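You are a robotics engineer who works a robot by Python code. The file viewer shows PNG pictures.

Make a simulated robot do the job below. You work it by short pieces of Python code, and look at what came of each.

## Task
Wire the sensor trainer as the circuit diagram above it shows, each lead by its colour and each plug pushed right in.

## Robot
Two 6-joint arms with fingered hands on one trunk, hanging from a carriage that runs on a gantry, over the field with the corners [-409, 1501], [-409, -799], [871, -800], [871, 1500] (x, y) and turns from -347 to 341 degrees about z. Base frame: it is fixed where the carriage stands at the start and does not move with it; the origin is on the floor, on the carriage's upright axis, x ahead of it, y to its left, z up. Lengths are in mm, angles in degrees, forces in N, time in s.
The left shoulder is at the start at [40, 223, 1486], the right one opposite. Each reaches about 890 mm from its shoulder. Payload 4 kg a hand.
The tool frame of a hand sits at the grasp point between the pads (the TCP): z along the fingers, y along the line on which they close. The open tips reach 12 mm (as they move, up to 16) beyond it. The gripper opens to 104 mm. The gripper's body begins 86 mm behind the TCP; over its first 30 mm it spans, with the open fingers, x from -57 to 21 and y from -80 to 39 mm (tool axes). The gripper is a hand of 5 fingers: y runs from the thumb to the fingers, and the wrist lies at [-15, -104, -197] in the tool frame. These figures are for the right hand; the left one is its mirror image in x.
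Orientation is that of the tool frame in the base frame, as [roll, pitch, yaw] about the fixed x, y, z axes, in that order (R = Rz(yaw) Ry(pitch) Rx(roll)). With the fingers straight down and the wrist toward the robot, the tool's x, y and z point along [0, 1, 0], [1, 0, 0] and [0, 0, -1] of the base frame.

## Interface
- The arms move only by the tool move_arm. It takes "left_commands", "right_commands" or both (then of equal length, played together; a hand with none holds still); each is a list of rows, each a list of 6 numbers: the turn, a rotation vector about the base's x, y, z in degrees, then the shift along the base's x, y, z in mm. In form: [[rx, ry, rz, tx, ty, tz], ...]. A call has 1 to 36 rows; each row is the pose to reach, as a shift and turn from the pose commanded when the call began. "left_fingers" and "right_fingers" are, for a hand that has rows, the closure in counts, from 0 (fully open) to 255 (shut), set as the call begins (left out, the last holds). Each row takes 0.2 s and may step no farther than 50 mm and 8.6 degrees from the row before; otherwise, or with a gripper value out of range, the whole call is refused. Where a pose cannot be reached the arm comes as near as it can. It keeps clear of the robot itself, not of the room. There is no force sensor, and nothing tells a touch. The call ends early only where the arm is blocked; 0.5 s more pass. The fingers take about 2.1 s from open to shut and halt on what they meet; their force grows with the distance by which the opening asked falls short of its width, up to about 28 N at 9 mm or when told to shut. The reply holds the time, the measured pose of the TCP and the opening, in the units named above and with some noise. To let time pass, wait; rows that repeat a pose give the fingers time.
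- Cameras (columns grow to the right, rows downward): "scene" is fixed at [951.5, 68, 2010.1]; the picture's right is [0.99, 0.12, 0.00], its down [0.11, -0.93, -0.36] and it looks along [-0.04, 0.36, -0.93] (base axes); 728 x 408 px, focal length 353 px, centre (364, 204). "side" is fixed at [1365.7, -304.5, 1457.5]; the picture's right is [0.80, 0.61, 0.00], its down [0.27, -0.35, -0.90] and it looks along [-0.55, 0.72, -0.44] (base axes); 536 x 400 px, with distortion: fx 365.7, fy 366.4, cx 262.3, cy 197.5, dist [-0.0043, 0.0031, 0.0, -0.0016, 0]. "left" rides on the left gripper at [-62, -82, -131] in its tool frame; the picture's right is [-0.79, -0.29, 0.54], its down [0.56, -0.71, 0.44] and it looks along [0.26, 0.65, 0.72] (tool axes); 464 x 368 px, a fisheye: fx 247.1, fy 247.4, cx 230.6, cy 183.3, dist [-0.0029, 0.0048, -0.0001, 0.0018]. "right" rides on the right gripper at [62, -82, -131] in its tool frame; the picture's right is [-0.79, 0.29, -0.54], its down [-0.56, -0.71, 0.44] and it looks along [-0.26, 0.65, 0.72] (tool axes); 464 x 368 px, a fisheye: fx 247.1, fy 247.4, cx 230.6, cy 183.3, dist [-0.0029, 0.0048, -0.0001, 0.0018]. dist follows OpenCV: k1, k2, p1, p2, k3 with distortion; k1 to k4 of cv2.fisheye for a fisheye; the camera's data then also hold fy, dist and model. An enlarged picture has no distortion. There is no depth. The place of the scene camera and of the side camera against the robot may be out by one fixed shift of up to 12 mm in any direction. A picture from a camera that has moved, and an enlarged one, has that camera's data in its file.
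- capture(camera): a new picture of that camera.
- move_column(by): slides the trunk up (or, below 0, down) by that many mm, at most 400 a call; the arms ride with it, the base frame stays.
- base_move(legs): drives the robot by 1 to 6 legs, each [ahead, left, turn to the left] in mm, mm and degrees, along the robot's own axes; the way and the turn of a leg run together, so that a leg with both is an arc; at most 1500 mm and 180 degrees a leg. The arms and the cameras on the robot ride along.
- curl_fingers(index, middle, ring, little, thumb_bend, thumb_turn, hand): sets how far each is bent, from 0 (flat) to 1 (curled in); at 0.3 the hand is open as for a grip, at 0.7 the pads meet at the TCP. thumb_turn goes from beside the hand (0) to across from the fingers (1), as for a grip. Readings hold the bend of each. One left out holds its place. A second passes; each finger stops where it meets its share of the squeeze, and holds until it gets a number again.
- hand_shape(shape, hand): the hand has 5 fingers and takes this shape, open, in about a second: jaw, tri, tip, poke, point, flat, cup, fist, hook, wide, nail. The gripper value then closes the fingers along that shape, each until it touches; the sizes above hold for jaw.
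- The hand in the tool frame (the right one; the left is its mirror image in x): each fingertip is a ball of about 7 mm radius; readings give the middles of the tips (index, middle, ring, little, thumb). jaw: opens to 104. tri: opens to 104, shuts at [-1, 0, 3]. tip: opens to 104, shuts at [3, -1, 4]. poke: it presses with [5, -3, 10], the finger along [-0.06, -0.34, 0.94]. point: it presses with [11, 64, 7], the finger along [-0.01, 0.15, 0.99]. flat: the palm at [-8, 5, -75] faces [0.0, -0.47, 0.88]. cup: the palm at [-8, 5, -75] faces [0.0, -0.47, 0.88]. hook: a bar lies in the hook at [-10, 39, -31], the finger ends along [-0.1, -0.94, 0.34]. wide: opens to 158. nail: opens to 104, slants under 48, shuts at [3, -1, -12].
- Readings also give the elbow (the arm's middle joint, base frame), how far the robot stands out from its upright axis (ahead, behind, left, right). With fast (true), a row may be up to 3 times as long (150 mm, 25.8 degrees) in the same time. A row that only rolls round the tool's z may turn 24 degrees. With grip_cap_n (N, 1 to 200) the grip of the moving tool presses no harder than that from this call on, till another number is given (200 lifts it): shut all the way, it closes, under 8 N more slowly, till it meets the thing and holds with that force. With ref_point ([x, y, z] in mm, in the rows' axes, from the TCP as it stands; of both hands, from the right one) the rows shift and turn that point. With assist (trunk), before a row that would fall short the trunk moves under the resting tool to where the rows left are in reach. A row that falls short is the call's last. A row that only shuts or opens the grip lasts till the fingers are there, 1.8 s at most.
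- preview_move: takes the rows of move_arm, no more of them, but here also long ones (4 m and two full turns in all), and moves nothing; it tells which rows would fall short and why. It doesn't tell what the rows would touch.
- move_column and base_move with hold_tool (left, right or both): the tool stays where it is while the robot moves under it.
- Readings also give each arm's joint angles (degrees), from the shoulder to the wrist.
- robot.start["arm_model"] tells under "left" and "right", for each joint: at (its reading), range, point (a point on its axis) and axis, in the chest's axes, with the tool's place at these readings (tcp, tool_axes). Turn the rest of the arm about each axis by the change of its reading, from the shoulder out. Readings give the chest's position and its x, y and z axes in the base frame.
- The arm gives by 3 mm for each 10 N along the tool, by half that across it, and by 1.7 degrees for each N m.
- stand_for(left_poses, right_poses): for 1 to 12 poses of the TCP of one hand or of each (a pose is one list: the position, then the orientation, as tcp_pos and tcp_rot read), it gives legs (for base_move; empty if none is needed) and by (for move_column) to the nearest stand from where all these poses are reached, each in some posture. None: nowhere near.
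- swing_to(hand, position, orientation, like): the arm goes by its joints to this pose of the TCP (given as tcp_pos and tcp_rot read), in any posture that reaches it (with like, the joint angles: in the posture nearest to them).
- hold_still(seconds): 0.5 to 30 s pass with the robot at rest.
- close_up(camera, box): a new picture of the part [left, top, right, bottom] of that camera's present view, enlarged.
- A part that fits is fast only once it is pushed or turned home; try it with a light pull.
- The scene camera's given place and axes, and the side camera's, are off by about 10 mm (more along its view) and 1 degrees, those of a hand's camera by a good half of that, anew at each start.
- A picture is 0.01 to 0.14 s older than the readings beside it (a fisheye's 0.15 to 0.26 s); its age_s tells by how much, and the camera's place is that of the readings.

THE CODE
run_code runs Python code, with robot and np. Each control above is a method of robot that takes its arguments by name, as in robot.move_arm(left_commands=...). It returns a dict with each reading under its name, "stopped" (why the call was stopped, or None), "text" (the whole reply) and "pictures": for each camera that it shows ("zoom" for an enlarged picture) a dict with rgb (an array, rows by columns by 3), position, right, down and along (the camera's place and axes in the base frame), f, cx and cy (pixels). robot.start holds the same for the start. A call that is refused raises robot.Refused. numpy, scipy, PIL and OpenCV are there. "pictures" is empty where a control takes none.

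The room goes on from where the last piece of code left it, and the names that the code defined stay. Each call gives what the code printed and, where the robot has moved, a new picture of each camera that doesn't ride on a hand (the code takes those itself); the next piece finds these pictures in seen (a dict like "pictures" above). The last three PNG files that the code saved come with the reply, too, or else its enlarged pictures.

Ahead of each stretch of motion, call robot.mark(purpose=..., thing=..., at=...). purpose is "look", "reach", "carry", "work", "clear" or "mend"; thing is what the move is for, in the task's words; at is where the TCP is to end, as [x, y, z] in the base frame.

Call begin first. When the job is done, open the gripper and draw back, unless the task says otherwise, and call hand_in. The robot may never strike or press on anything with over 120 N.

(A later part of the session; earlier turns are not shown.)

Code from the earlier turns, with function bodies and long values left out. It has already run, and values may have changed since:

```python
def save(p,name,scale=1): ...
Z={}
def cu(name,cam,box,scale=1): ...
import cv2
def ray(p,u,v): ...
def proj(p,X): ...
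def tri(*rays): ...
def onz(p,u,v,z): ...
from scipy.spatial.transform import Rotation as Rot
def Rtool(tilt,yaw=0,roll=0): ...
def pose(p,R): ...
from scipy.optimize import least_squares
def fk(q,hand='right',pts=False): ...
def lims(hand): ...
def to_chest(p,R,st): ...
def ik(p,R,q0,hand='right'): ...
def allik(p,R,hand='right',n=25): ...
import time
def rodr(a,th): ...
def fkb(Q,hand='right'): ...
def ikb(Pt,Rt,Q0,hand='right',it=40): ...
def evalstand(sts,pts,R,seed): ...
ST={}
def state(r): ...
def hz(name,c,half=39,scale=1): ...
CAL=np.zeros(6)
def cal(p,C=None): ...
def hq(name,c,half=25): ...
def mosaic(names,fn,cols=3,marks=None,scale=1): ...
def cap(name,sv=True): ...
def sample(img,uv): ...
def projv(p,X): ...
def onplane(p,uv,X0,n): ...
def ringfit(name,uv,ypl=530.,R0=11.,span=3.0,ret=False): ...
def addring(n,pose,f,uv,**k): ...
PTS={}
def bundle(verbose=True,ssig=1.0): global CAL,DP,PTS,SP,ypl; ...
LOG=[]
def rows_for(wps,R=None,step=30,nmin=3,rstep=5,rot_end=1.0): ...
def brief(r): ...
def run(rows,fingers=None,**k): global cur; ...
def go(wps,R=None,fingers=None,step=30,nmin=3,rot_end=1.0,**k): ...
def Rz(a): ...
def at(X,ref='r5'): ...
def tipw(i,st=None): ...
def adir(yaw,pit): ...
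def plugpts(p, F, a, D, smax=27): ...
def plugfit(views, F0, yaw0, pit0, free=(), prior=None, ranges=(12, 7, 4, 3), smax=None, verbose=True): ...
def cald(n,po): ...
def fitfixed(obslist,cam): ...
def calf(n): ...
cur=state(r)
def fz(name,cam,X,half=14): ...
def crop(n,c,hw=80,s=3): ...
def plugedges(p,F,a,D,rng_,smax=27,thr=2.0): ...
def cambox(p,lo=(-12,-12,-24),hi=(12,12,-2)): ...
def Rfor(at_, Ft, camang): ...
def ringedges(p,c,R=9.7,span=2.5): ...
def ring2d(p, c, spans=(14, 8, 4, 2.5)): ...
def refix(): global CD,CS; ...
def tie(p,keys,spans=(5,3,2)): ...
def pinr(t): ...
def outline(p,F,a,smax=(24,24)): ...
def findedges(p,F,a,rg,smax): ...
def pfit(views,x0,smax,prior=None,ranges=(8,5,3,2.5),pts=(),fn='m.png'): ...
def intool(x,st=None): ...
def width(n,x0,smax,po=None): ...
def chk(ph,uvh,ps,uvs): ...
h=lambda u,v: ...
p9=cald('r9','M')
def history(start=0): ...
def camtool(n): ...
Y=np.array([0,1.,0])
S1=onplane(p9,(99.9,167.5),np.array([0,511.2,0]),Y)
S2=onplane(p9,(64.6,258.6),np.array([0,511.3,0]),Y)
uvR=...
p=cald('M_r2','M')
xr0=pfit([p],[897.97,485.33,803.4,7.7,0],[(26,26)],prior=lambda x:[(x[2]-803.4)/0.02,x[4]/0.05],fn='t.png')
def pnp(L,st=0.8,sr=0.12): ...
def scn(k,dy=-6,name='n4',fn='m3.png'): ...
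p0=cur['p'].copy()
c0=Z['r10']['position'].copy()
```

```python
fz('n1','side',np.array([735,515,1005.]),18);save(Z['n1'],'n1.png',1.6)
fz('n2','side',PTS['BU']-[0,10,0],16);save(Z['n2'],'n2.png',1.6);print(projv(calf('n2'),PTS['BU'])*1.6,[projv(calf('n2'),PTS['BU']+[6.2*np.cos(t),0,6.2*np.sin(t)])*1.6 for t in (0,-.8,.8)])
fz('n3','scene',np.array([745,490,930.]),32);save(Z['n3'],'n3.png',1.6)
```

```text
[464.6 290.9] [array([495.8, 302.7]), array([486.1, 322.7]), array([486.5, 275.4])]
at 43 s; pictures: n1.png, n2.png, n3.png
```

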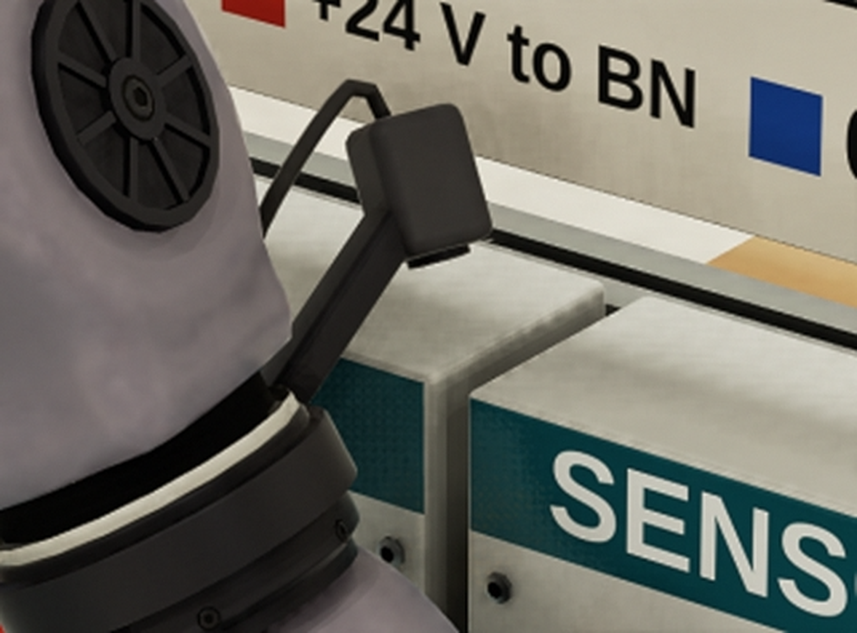

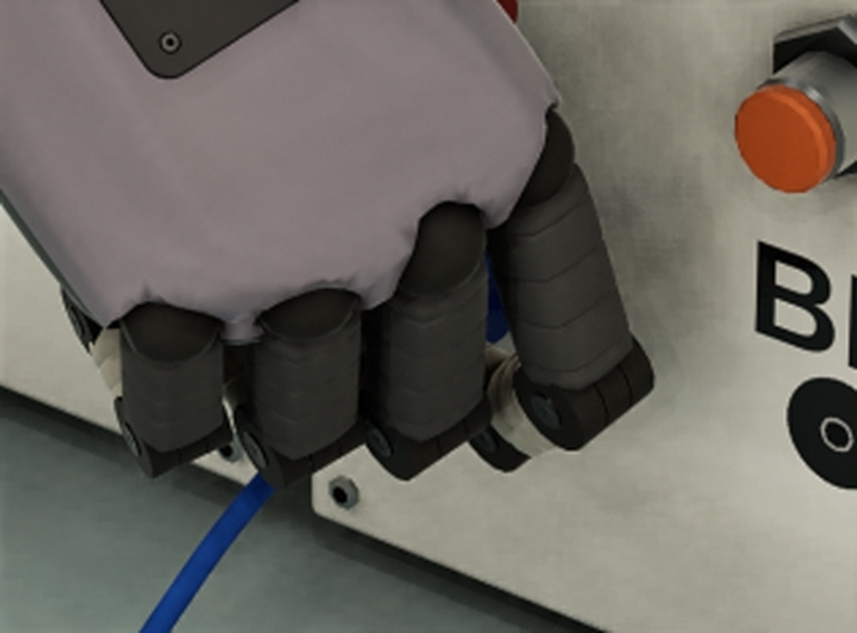

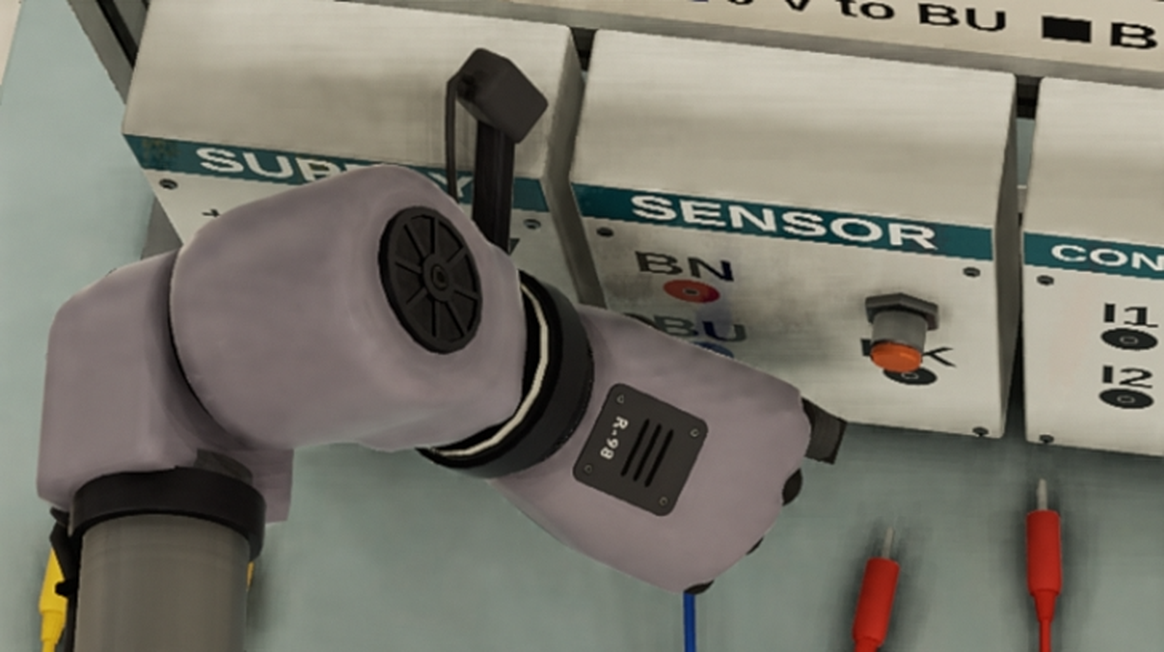

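```python
ps=calf('n3');pd=calf('n1')
o,d1=ray(ps,512/1.6,145/1.6);o,d2=ray(ps,508/1.6,250/1.6);nR=np.cross(d1,d2)
o2,d1=ray(ps,478/1.6,125/1.6);o2,d2=ray(ps,472/1.6,215/1.6);nL=np.cross(d1,d2)
for uv in [(405,258),(360,325),(308,400)]:
    print(onplane(pd,np.array(uv)/1.6,o,nR),onplane(pd,np.array(uv)/1.6,o,nL))
print('module corner',tri(ray(pd,428/1.6,382/1.6),ray(ps,545/1.6,180/1.6)))
history(10);
print(LOG[-1][1]['tips'][[0,4]],LOG[-2][1]['tips'][[0,4]])
```

```text
[ 729.1  516.3 1014.3] [ 714.   536.  1003.6]
[ 729.7  502.3 1006.5] [713.9 522.6 995.1]
[730.5 486.4 998.1] [714.  507.2 986. ]
module corner (array([736.9, 512.9, 993.7]), [0.2861023482528542, 0.28610234825288583])
10 cmd [-261.2  144.5   17.4] err [-0.8  1.5 -0.1] roterr [-0.26, -0.04, 0.0] dq [ 42.4 -38.7  -9.3 -25.8 -30.3 -11.9]
11 cmd [ 0.3 15.1  0.4] err [1.9 0.8 1.2] roterr [-0.22, -0.34, 0.15] dq [ 6.5  0.3 -7.3  2.4 -4.  -0.4]
12 cmd [-1.2  7.5 -0.6] err [-0.7 -0.1  0.1] roterr [-0.22, -0.34, 0.15] dq [ 1.5 -0.3 -2.6 -0.4  1.1  0.1]
13 cmd [ 0. 13.  0.] err [ 1.1 -5.9 -0.3] roterr [-0.35, -0.4, 0.02] dq [ 2.1  0.1 -2.9 -0.2  0.8  0. ]
[[  6.3   6.9 -12.5]
 [ -1.6 -12.4 -13.7]] [[  7.1   9.8 -12.4]
 [ -0.1 -14.3 -14.2]]
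at 43 s; pictures: none, as the robot has not moved
```

```python
def track(n1,n2,X,hw=14):
    # image shift of the patch round X from picture n1 to n2 (same box)
    c=np.round(projv(calf(n1),X)).astype(int);A=cv2.cvtColor(np.ascontiguousarray(Z[n1]['rgb']),cv2.COLOR_RGB2GRAY).astype(np.float32);B=cv2.cvtColor(np.ascontiguousarray(Z[n2]['rgb']),cv2.COLOR_RGB2GRAY).astype(np.float32)
    T=A[c[1]-hw:c[1]+hw+1,c[0]-hw:c[0]+hw+1];m=cv2.matchTemplate(B,T,cv2.TM_CCOEFF_NORMED);j,i=np.unravel_index(m.argmax(),m.shape)
    sub=lambda a,b,c_:0.5*(a-c_)/(a-2*b+c_)
    return np.array([i+hw+sub(*m[j,i-1:i+2]),j+hw+sub(*m[j-1:j+2,i])])-c,m.max()
def plate(st=None):
    st=st or cur;return st['p']+st['R']@[-18,-14,-118]
def shot(tag,X):
    fz(tag+'a','scene',X,20);fz(tag+'b','side',X,25)
def moved(t1,t2,X):
    rs=[]
    for s in 'ab':
        d,q=track(t1+s,t2+s,X,40);p=calf(t1+s);rs.append(ray(p,*(projv(p,X)+d)))
    return tri(*rs)[0]-X
XP=plate();shot('u',XP)
r=run([[0,0,0,0,y,0] for y in (1,2.2,3.5,3.5)],fingers=255,grip_cap_n=18)
time.sleep(0.4);shot('v',XP);print('hand moved',moved('u','v',XP))
o=scn('BU');fz('n2','side',PTS['BU']-[0,10,0],16);save(Z['n2'],'n2.png',1.6)
```

```text
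t 44.4 p [774.2 491.  847.8] rot [-168.2, -15.9, 72.5] w 5.5 tips [  6.3   6.9 -12.5] [ -3.2 -11.3 -13.3] q [ 24.  12.   0.  62. -19. -85. 122.] chest z 1361.2 stopped None
  ! right joints allow a turn about the tool's z of: [70.0, -210.0]
hand moved [-0.   1.5 -0.6]
crop origin [264 104]
at 44 s; pictures: scene, side, m3.png, n2.png
```

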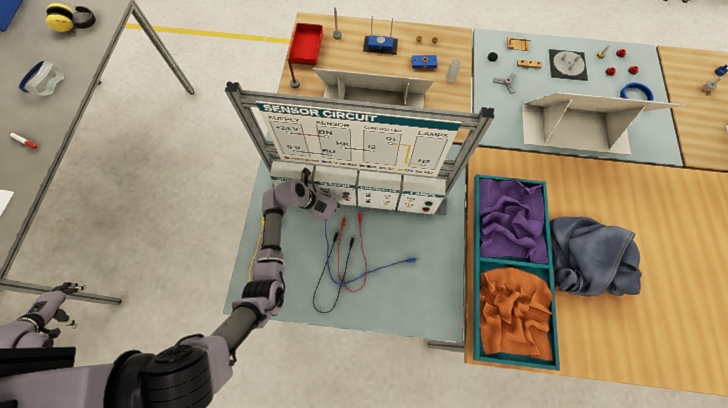

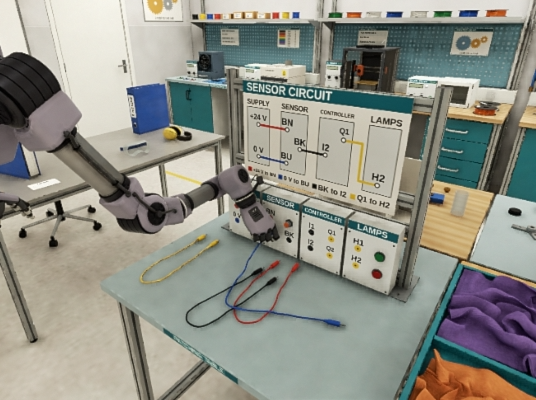

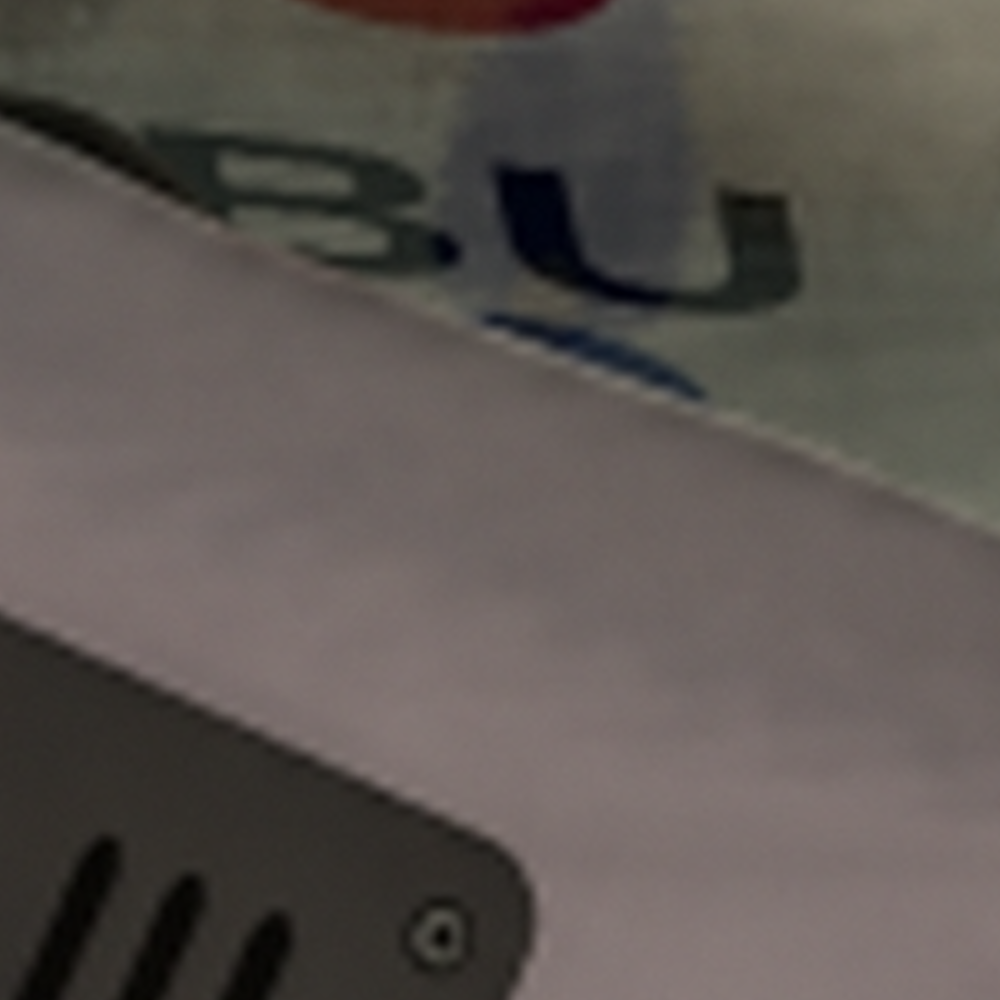

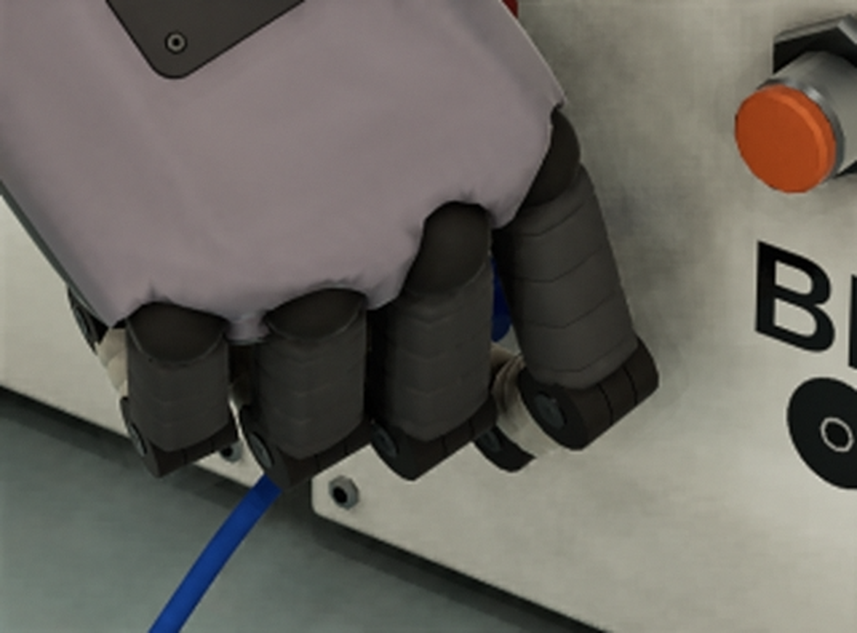

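```python
r=run([[0,0,0,0,y,0] for y in (-3,-6,-8)])
time.sleep(0.3);shot('w',XP);print('hand moved',moved('v','w',XP))
robot.mark(purpose="clear",thing="blue lead's first plug",at=[772,465,862])
r=run([[0,0,0,0,0,0],[0,0,0,0,0,0],[0,0,0,0,-1,1],[0,0,0,0,-7,5],[0,0,0,0,-16,10],[0,0,0,0,-24,14]],fingers=200)
time.sleep(0.4)
cap('r11');hq('O_b1',at(PTS['BU']-[0,12,0],'r11'),36);save(Z['O_b1'],'m.png',2);o=scn('BU')
```

```text
t 45.4 p [773.2 490.  849.1] rot [-168.1, -16.2, 72.5] w 4.5 tips [  6.7   8.5 -11.1] [ -1.1 -11.5 -14. ] q [ 23.  12.   0.  64. -19. -86. 122.] chest z 1361.7 stopped None
  ! right joints allow a turn about the tool's z of: [70.0, -230.0]
hand moved [-0.5 -1.9  1.2]
t 48.0 p [773.1 464.8 863.5] rot [-168.1, -16.2, 72.5] w 22.9 tips [  6.8  17.6 -11.1] [  0.2 -19.2 -12.2] q [ 18.  12.   0.  74. -18. -91. 121.] chest z 1361.7 stopped None
  ! right joints allow a turn about the tool's z of: [60.0, -270.0]
crop origin [264 104]
at 48 s; pictures: scene, side, r11.png, m.png, m3.png
```

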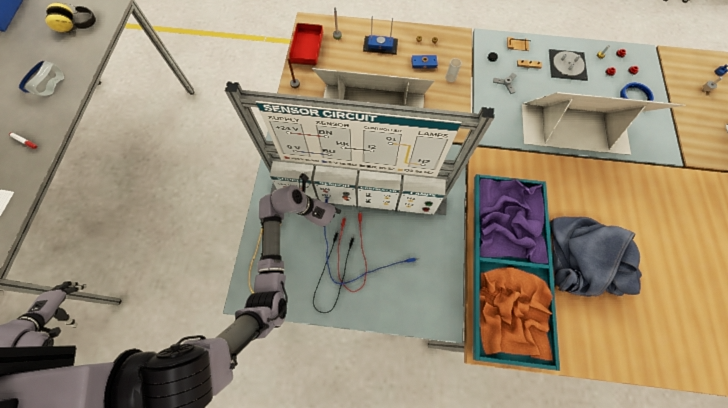

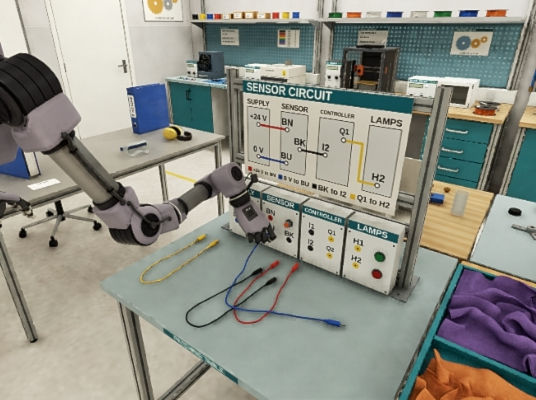

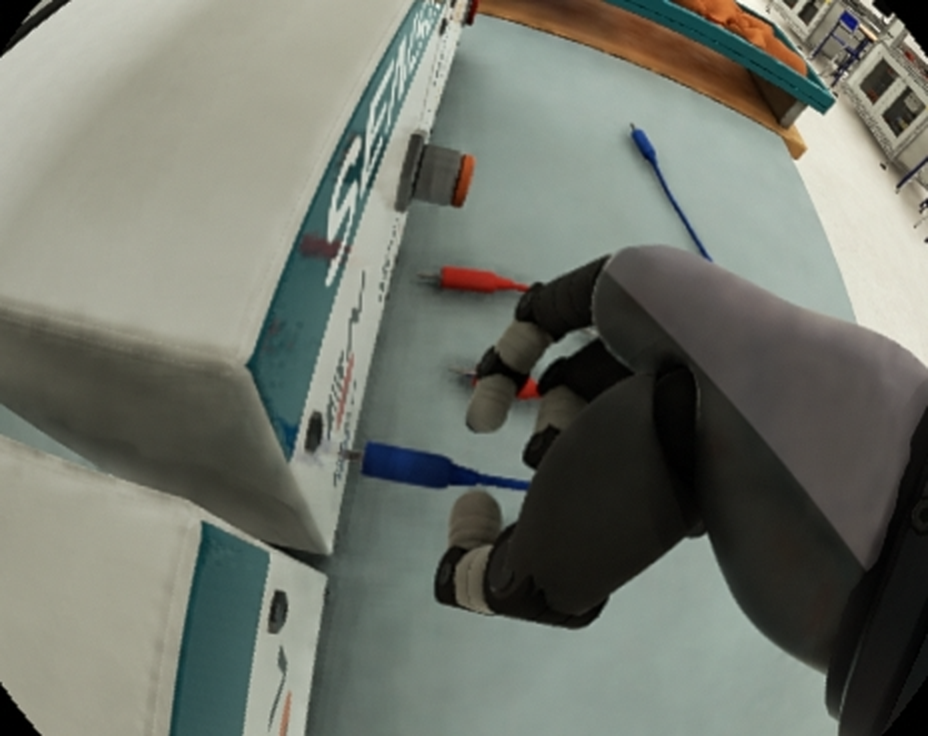

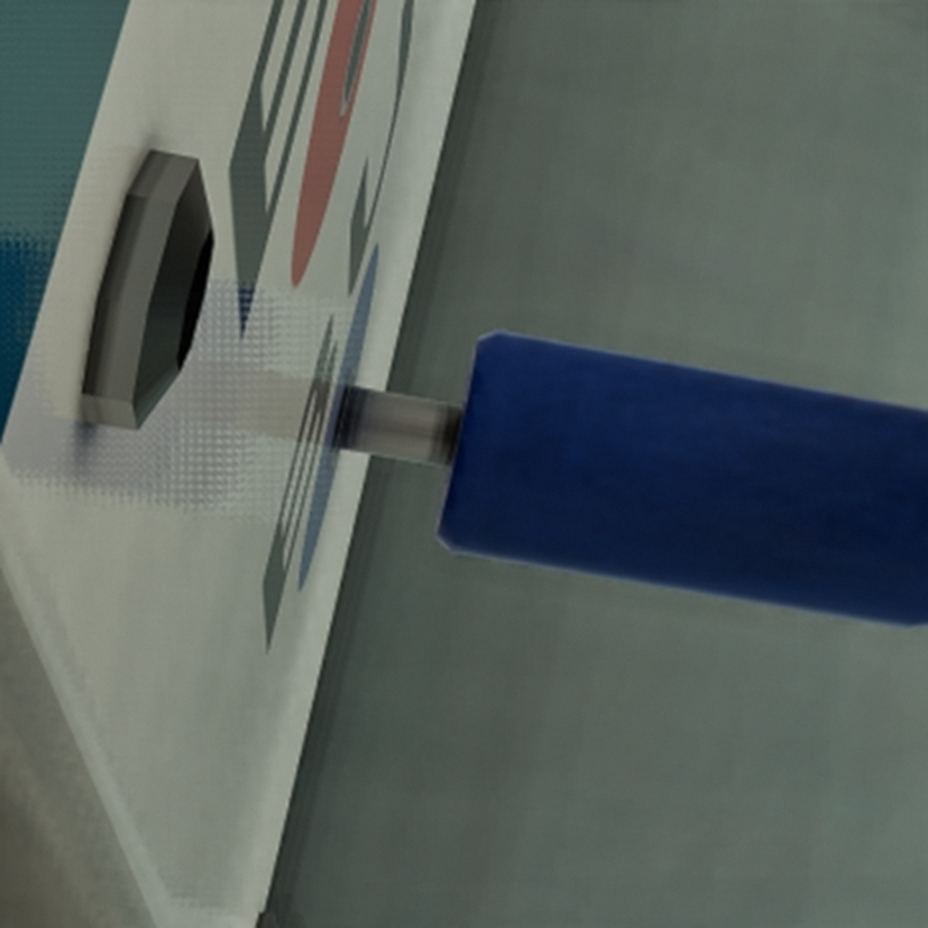

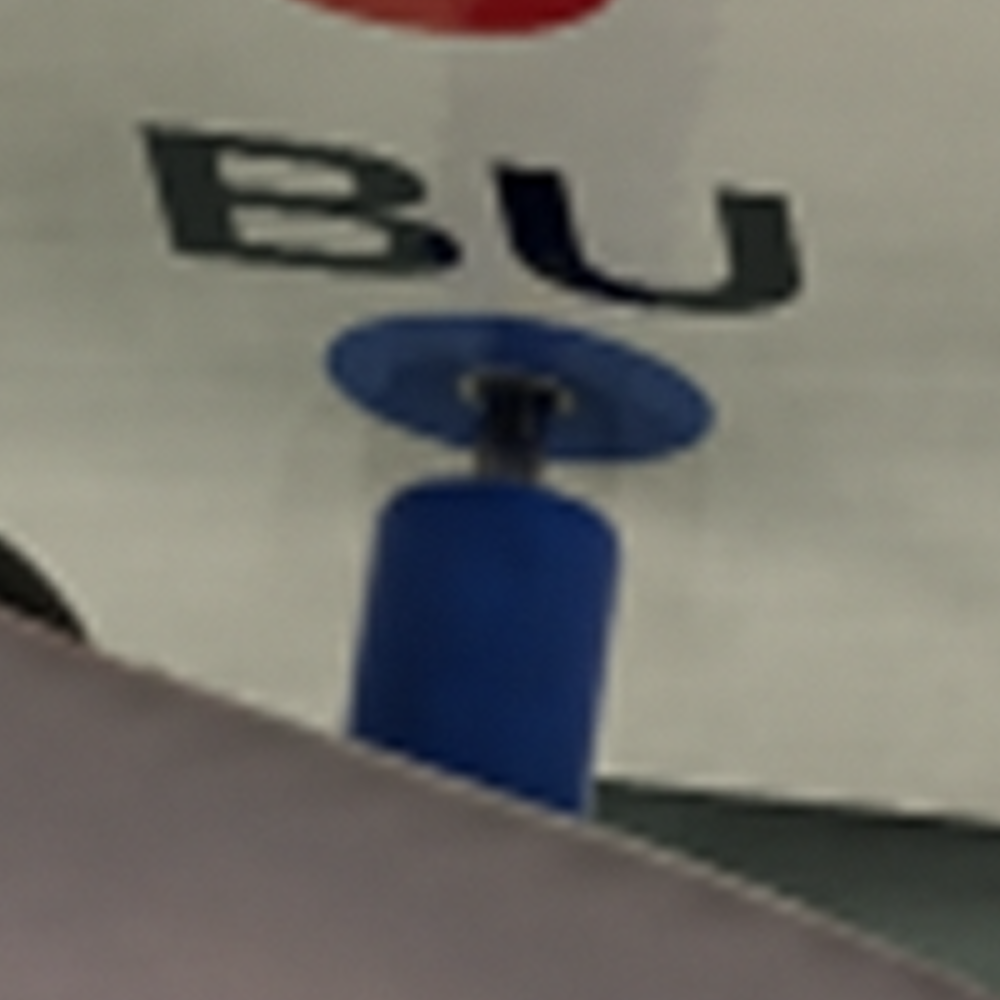

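```python
hq('O_BN',at(PTS['BN'],'r11'),30);hq('O_5',at(PTS['5'],'r11'),28);hq('O_r2',(232,140),28);hq('O_p',(200,232),36)
p=cal(Z['O_r2']);p['skip']=(1,)
xr=pfit([p],np.r_[xr0[:3],7.7,0],[(26,26)],prior=lambda x:[(x[2]-803.4)/0.02,x[4]/0.05],fn='t.png',ranges=(30,20,10,5,3));uvR=projv(p,xr[:3])
L=[('O_r2',xr0[:3],uvR,0.7)]
for n,k in [('O_BN','BN'),('O_5','5')]:
    o_=ring2d(cal(Z[n]),PTS[k],(25,14,8,4,2.5));print(k,o_);L.append((n,PTS[k],o_[0],1.0))
L.append(('O_b1',PTS['BU'],np.array(h(338,418)),1.0))
DP['O']=pnp(L)
ps=tie(calf('n4'),['BU'])
ph=cald('O_p','O');ph['skip']=(1,2);ps['skip']=(1,2)
xO=pfit([ph,ps],np.r_[PTS['BU']-[0,6.7,0],0,0],[(26,26),(14,14)],ranges=(5,3,2.5));print(PTS['BU'],ph['position'])
intool(xO)
fz('n2','side',PTS['BU']-[0,25,0],25);save(Z['n2'],'n2.png',1.6)
```

```text
F [898.19, 481.79, 803.4] yaw/pitch [8.1, -0.0] tip [896.22, 495.6, 803.4] [(94, 90, 0.53)]
BN (array([263.5, 229. ]), array([20.8,  0.7,  0. ]), np.float64(0.4779017644755036), np.int64(31))
5 (array([281.4, 247.6]), array([  51.9, -121.6,   -0.8]), np.float64(0.5299775594705598), np.int64(34))
pnp [4.63, -1.51, -10.09] [-0.41, -1.53, 0.4] res [-3.7, 6.4, 5.0, 3.5, -0.7, 6.4, -2.6, -21.4, 5.8, -1.9, -12.6, -3.4, -12.8, 3.4]
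F [776.0, 506.49, 857.57] yaw/pitch [0.7, 2.4] tip [775.83, 520.43, 858.15] [(17, 12, 0.71), (33, 27, 0.25)]
[776.2 512.9 858.4] [ 730.3  498.6 1033.3]
in tool F [37.37, -6.05, 18.68] axis [0.923, -0.259, 0.284] theta 17.1 pinch [3.5, 3.44, 8.25]
at 48 s; pictures: t.png, m.png, n2.png
```

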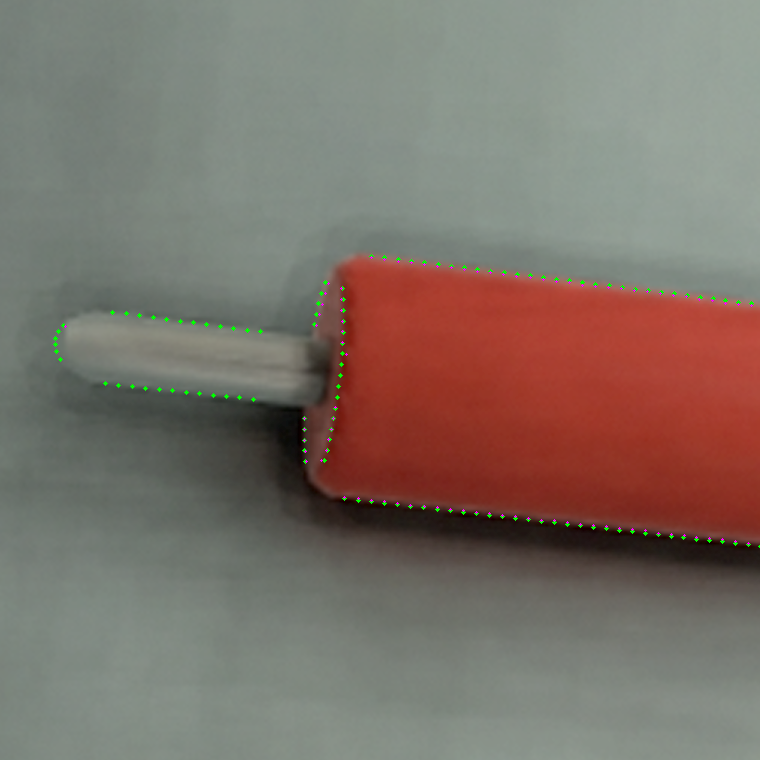

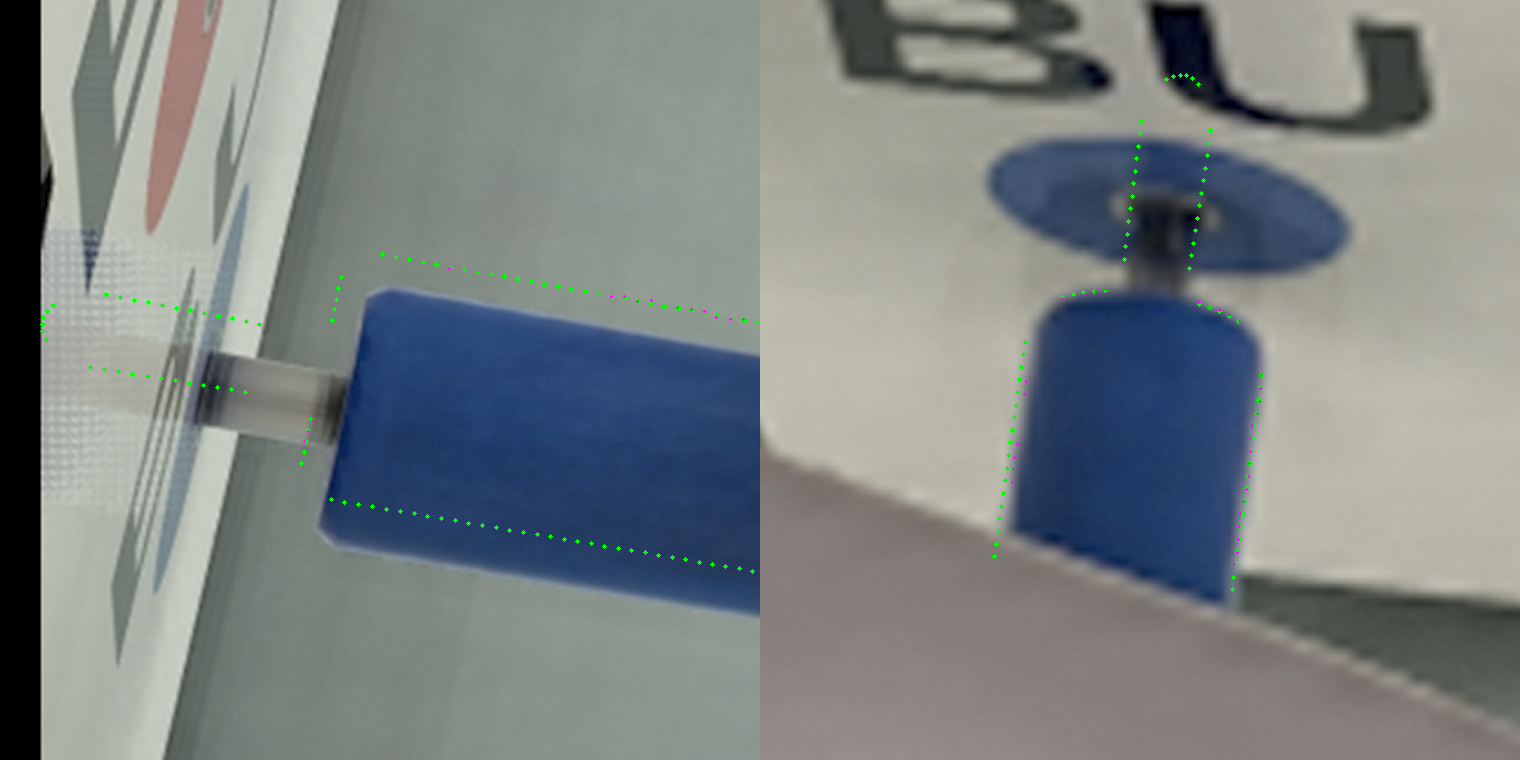

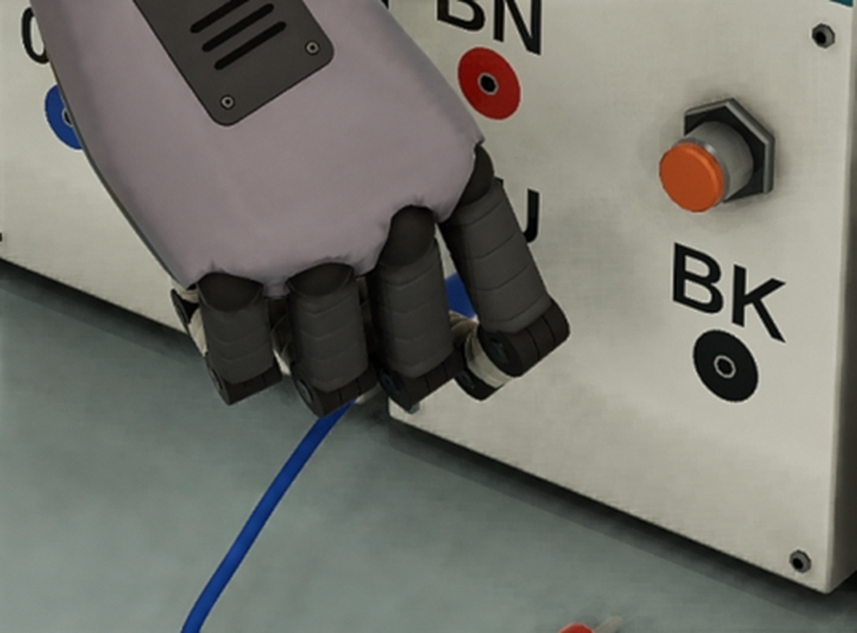

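```python
DP['O']=pnp([L[0],L[3]],st=1.5)
o_=ring2d(cald('O_BN','O'),PTS['BN'],(8,4,2.5));print(o_)
o5=ring2d(cald('O_5','O'),PTS['5'],(8,4,2.5));print(o5)
DP['O']=pnp([L[0],L[3],('O_BN',PTS['BN'],o_[0],1.0),('O_5',PTS['5'],o5[0],1.5)],st=1.5)
ph=cald('O_p','O');ph['skip']=(1,2)
xO=pfit([ph,ps],np.r_[PTS['BU']-[0,6.7,0],0,0],[(26,26),(14,14)],ranges=(5,3,2.5));print(PTS['BU'],ph['position'])
def truepose(p):
    A=np.array([p['right'],p['down'],p['along']]).T;R=A@ACAM.T;return dict(p=p['position']-R@CCAM,R=R)
names=['ti0','A_I','B_I','C_b1','D_b1','E_b1','F_b1','G_b1','I_b1','J_b1','K_b1','L_b1','M_b1','N_b1','O_b1']
CCAM=np.mean([ST[n]['R'].T@(cal(Z[n])['position']-ST[n]['p']) for n in names],0)
ACAM=Rot.from_matrix([ST[n]['R'].T@np.array([cal(Z[n])[k] for k in('right','down','along')]).T for n in names]).mean().as_matrix()
print(CCAM)
for n,po in [('M_b1','M'),('N_b1','N'),('O_b1','O')]: print(po,truepose(cald(n,po))['p'],ST[n]['p'])
intool(xO,truepose(ph));history(12)
```

```text
pnp [-3.4, -0.98, 0.27] [-0.04, -0.03, 0.05] res [0.1, 0.2, -0.3, -0.2, -2.3, -0.7, 0.2, -0.3, -0.3, 0.4]
(array([294.8, 239.1]), array([ 0.5, -3.8, -0. ]), np.float64(0.24012719078392697), np.int64(72))
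(array([274.1, 386.1]), array([0.2, 1.1, 0. ]), np.float64(0.11930067901387725), np.int64(45))
pnp [-3.54, -0.54, 0.51] [0.06, -0.01, 0.09] res [0.1, 0.1, -0.1, -1.0, 0.1, 0.5, -0.3, 0.0, -2.4, -0.4, 0.3, 0.5, -0.1, 0.8]
F [776.2, 506.26, 857.69] yaw/pitch [0.2, 0.5] tip [776.15, 520.21, 857.81] [(46, 45, 0.08), (42, 30, 0.6)]
[776.2 512.9 858.4] [ 733.4  504.6 1021.7]
[  65.3  -78.8 -133.7]
M [773.5 461.4 849.1] [772.8 461.3 848.8]
N [774.9 477.2 848.8] [775.8 475.7 850.5]
O [773.9 468.9 862.3] [773.1 464.8 863.5]
in tool F [33.59, -5.85, 16.08] axis [0.917, -0.245, 0.314] theta 18.9 pinch [3.5, 2.19, 5.78]
12 cmd [-1.2  7.5 -0.6] err [-0.7 -0.1  0.1] roterr [-0.22, -0.34, 0.15] dq [ 1.5 -0.3 -2.6 -0.4  1.1  0.1]
13 cmd [ 0. 13.  0.] err [ 1.1 -5.9 -0.3] roterr [-0.35, -0.4, 0.02] dq [ 2.1  0.1 -2.9 -0.2  0.8  0. ]
14 cmd [0.  3.5 0. ] err [ 1.5 -7.9 -0.9] roterr [-0.35, -0.4, 0.02] dq [ 0.5 -0.1 -0.9 -0.1  0.3  0.1]
15 cmd [ 0. -8.  0.] err [ 0.5 -0.9  0.4] roterr [-0.03, -0.4, 0.05] dq [-1.1  0.   1.8  0.1 -0.5 -0.1]
16 cmd [  0. -24.  14.] err [ 0.4 -2.1  0.8] roterr [-0.03, -0.4, 0.05] dq [-5.   0.5  9.9  0.9 -5.  -0.9]
at 48 s; pictures: m.png
```

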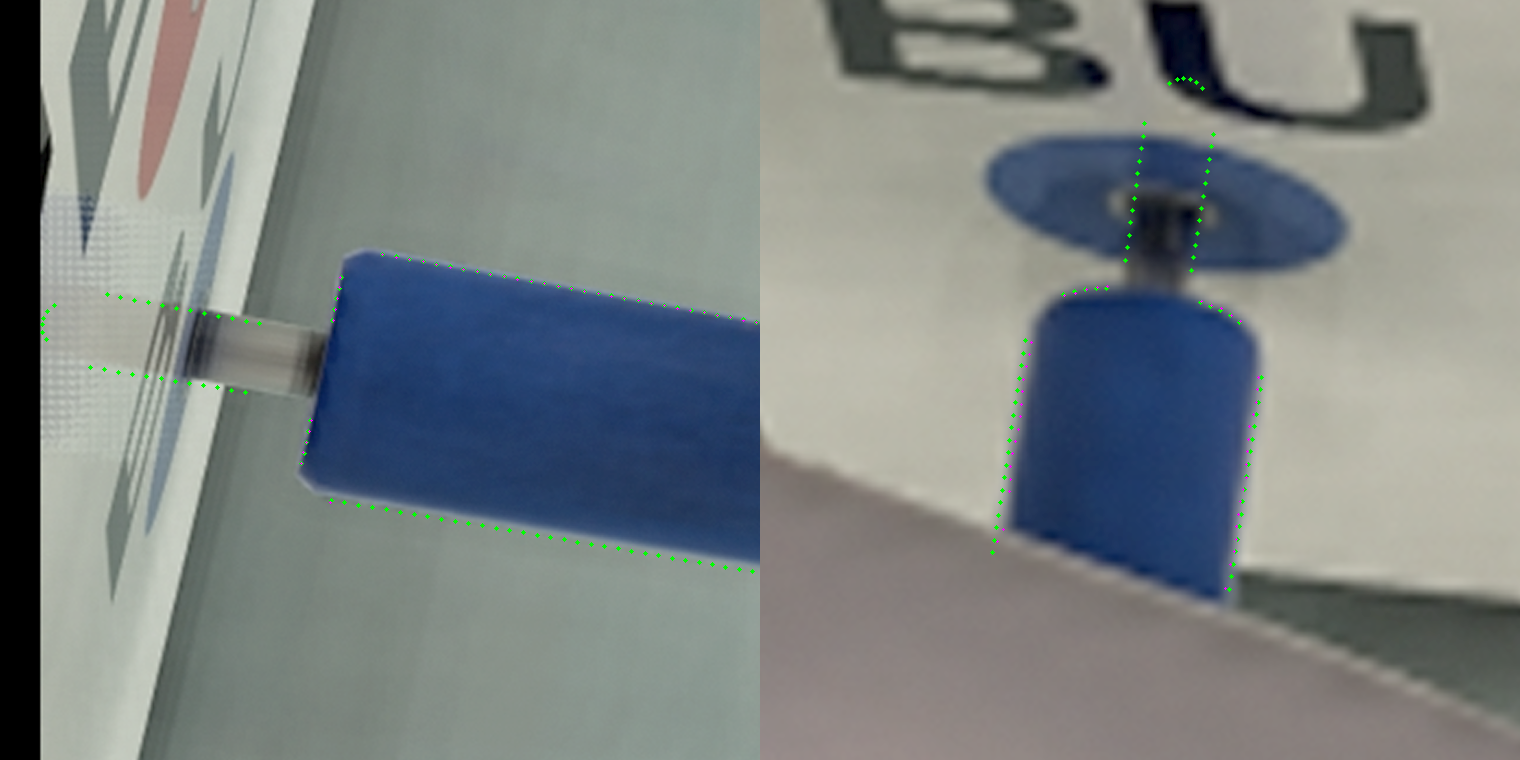

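```python
robot.mark(purpose="mend",thing="blue lead's first plug, gripped anew to push it right into BU",at=[774,490,851])
PINc=np.array([3.5,1.05,-9.1])
def axis_t(theta,ay=-0.21): 
    c=np.sqrt(1-ay*ay);return np.array([c*np.cos(np.radians(theta)),ay,c*np.sin(np.radians(theta))])
tp=truepose(ph)
R3=Rfor(axis_t(30),PINc,21);print(Rot.from_matrix(R3).as_euler('xyz',degrees=True))
T=np.array([776.2,506.3-20,857.8])-R3@PINc
def goto_true(tp,wps,R=None,**k):
    off=cur['p']-tp['p']
    return go([np.array(w)+off for w in wps],None if R is None else R@tp['R'].T@cur['R'],**k)
r=goto_true(tp,[T+[0,-5,7],T],R3,step=7,rot_end=0.8)
time.sleep(0.4)
cap('r12');hq('P_p',(215,232),42);save(Z['P_p'],'m.png',2);o=scn('BU')
```

```text
[-170.   -27.7   73.1]
t 49.4 p [773.3 487.  849.4] rot [-169.9, -27.4, 73.0] w 22.9 tips [  6.8  17.6 -11.1] [  0.2 -19.2 -12.2] q [ 16.  10.   0.  70. -28. -78. 130.] chest z 1361.7 stopped None
  ! right joints allow a turn about the tool's z of: [60.0, -100.0]
crop origin [264 104]
at 50 s; pictures: scene, side, r12.png, m.png, m3.png
```

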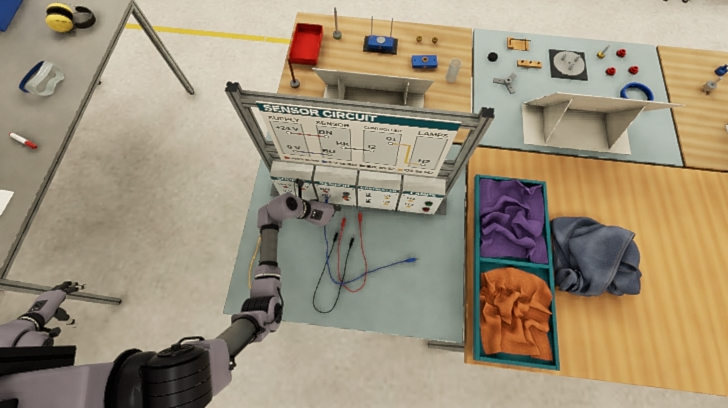

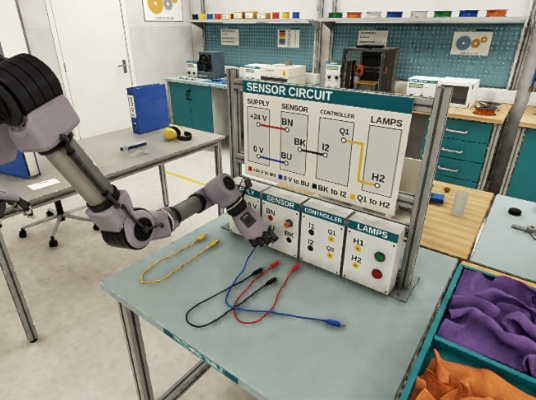

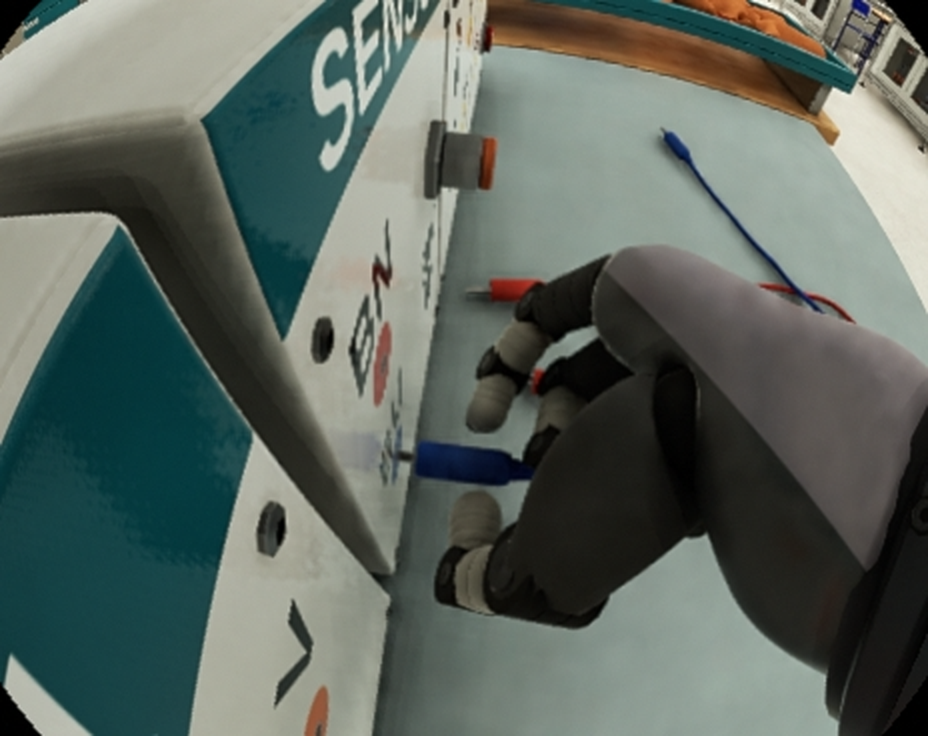

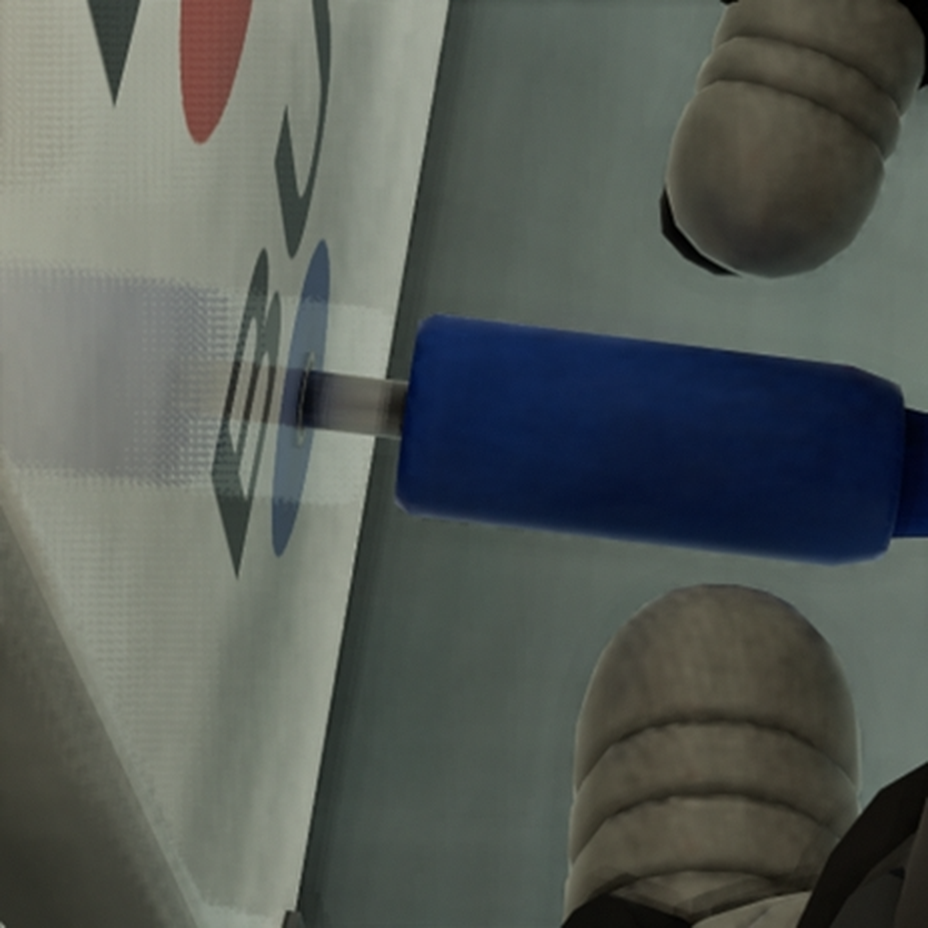

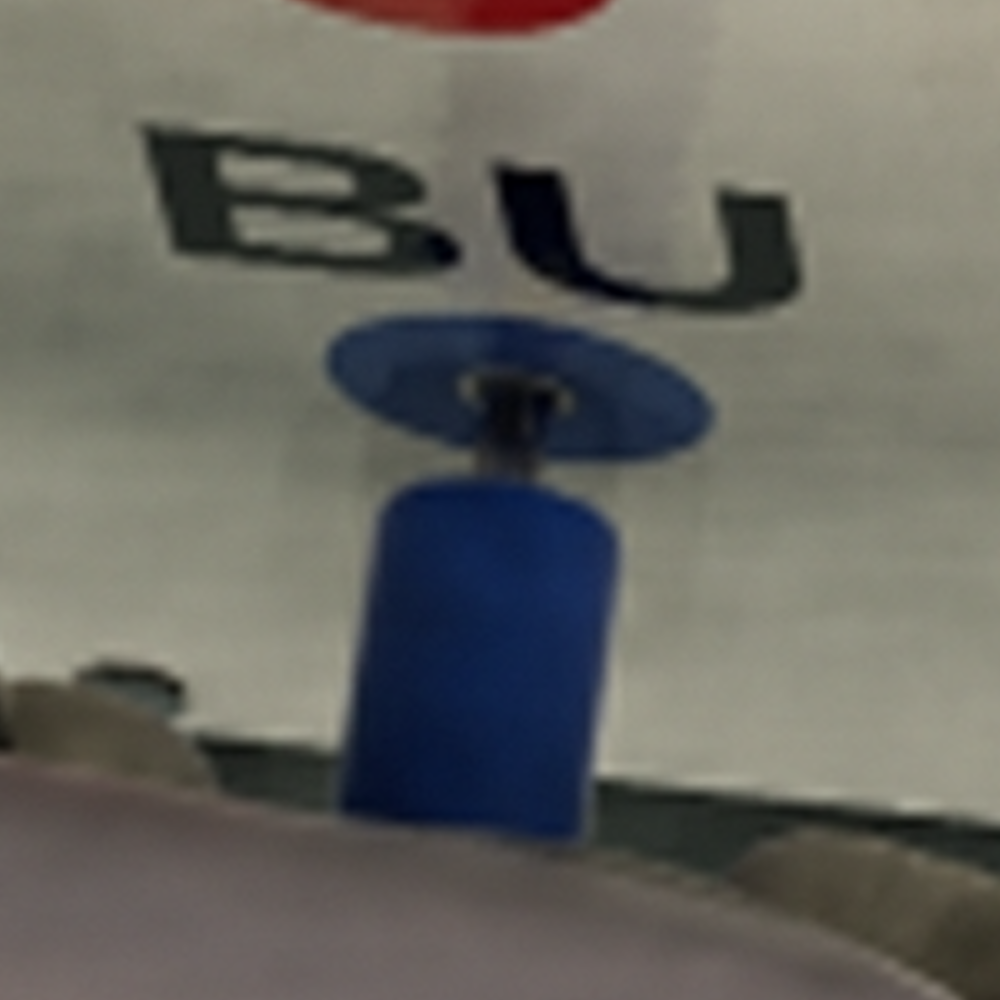

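```python
XP=plate();shot('u',XP)
r=run([[0,0,0,0,0,0.7]]*3,fingers=255,grip_cap_n=24)
time.sleep(0.4);hq('P_1',(215,232),42);shot('v',XP);print('hand moved',moved('u','v',XP))
robot.mark(purpose="work",thing="blue lead's first plug, pushed right into BU",at=[774,497,851])
r=run([[0,0,0,0,y,0] for y in (1.5,3.2,5)])
time.sleep(0.4);hq('P_2',(215,232),42);shot('w',XP);print('hand moved',moved('v','w',XP))
mosaic(['P_p','P_1','P_2'],'m.png',scale=1.4);o=scn('BU')
```

```text
t 51.5 p [773.9 485.  848.9] rot [-169.9, -27.3, 73.1] w 5.0 tips [  6.8   7.  -11.6] [  0.1 -13.  -13.4] q [ 16.  10.   0.  70. -28. -78. 130.] chest z 1361.7 stopped None
  ! right joints allow a turn about the tool's z of: [60.0, -100.0]
hand moved [ 1.1 -0.   0.3]
t 52.4 p [774.5 487.  848.1] rot [-170.0, -27.1, 73.0] w 5.1 tips [  6.8   7.  -11.6] [ -1.  -11.8 -14.4] q [ 17.  10.   0.  69. -28. -78. 130.] chest z 1362.1 stopped None
  ! right joints allow a turn about the tool's z of: [60.0, -100.0]
hand moved [ 0.4  1.7 -0.5]
crop origin [264 104]
at 52 s; pictures: scene, side, m.png, m3.png
```

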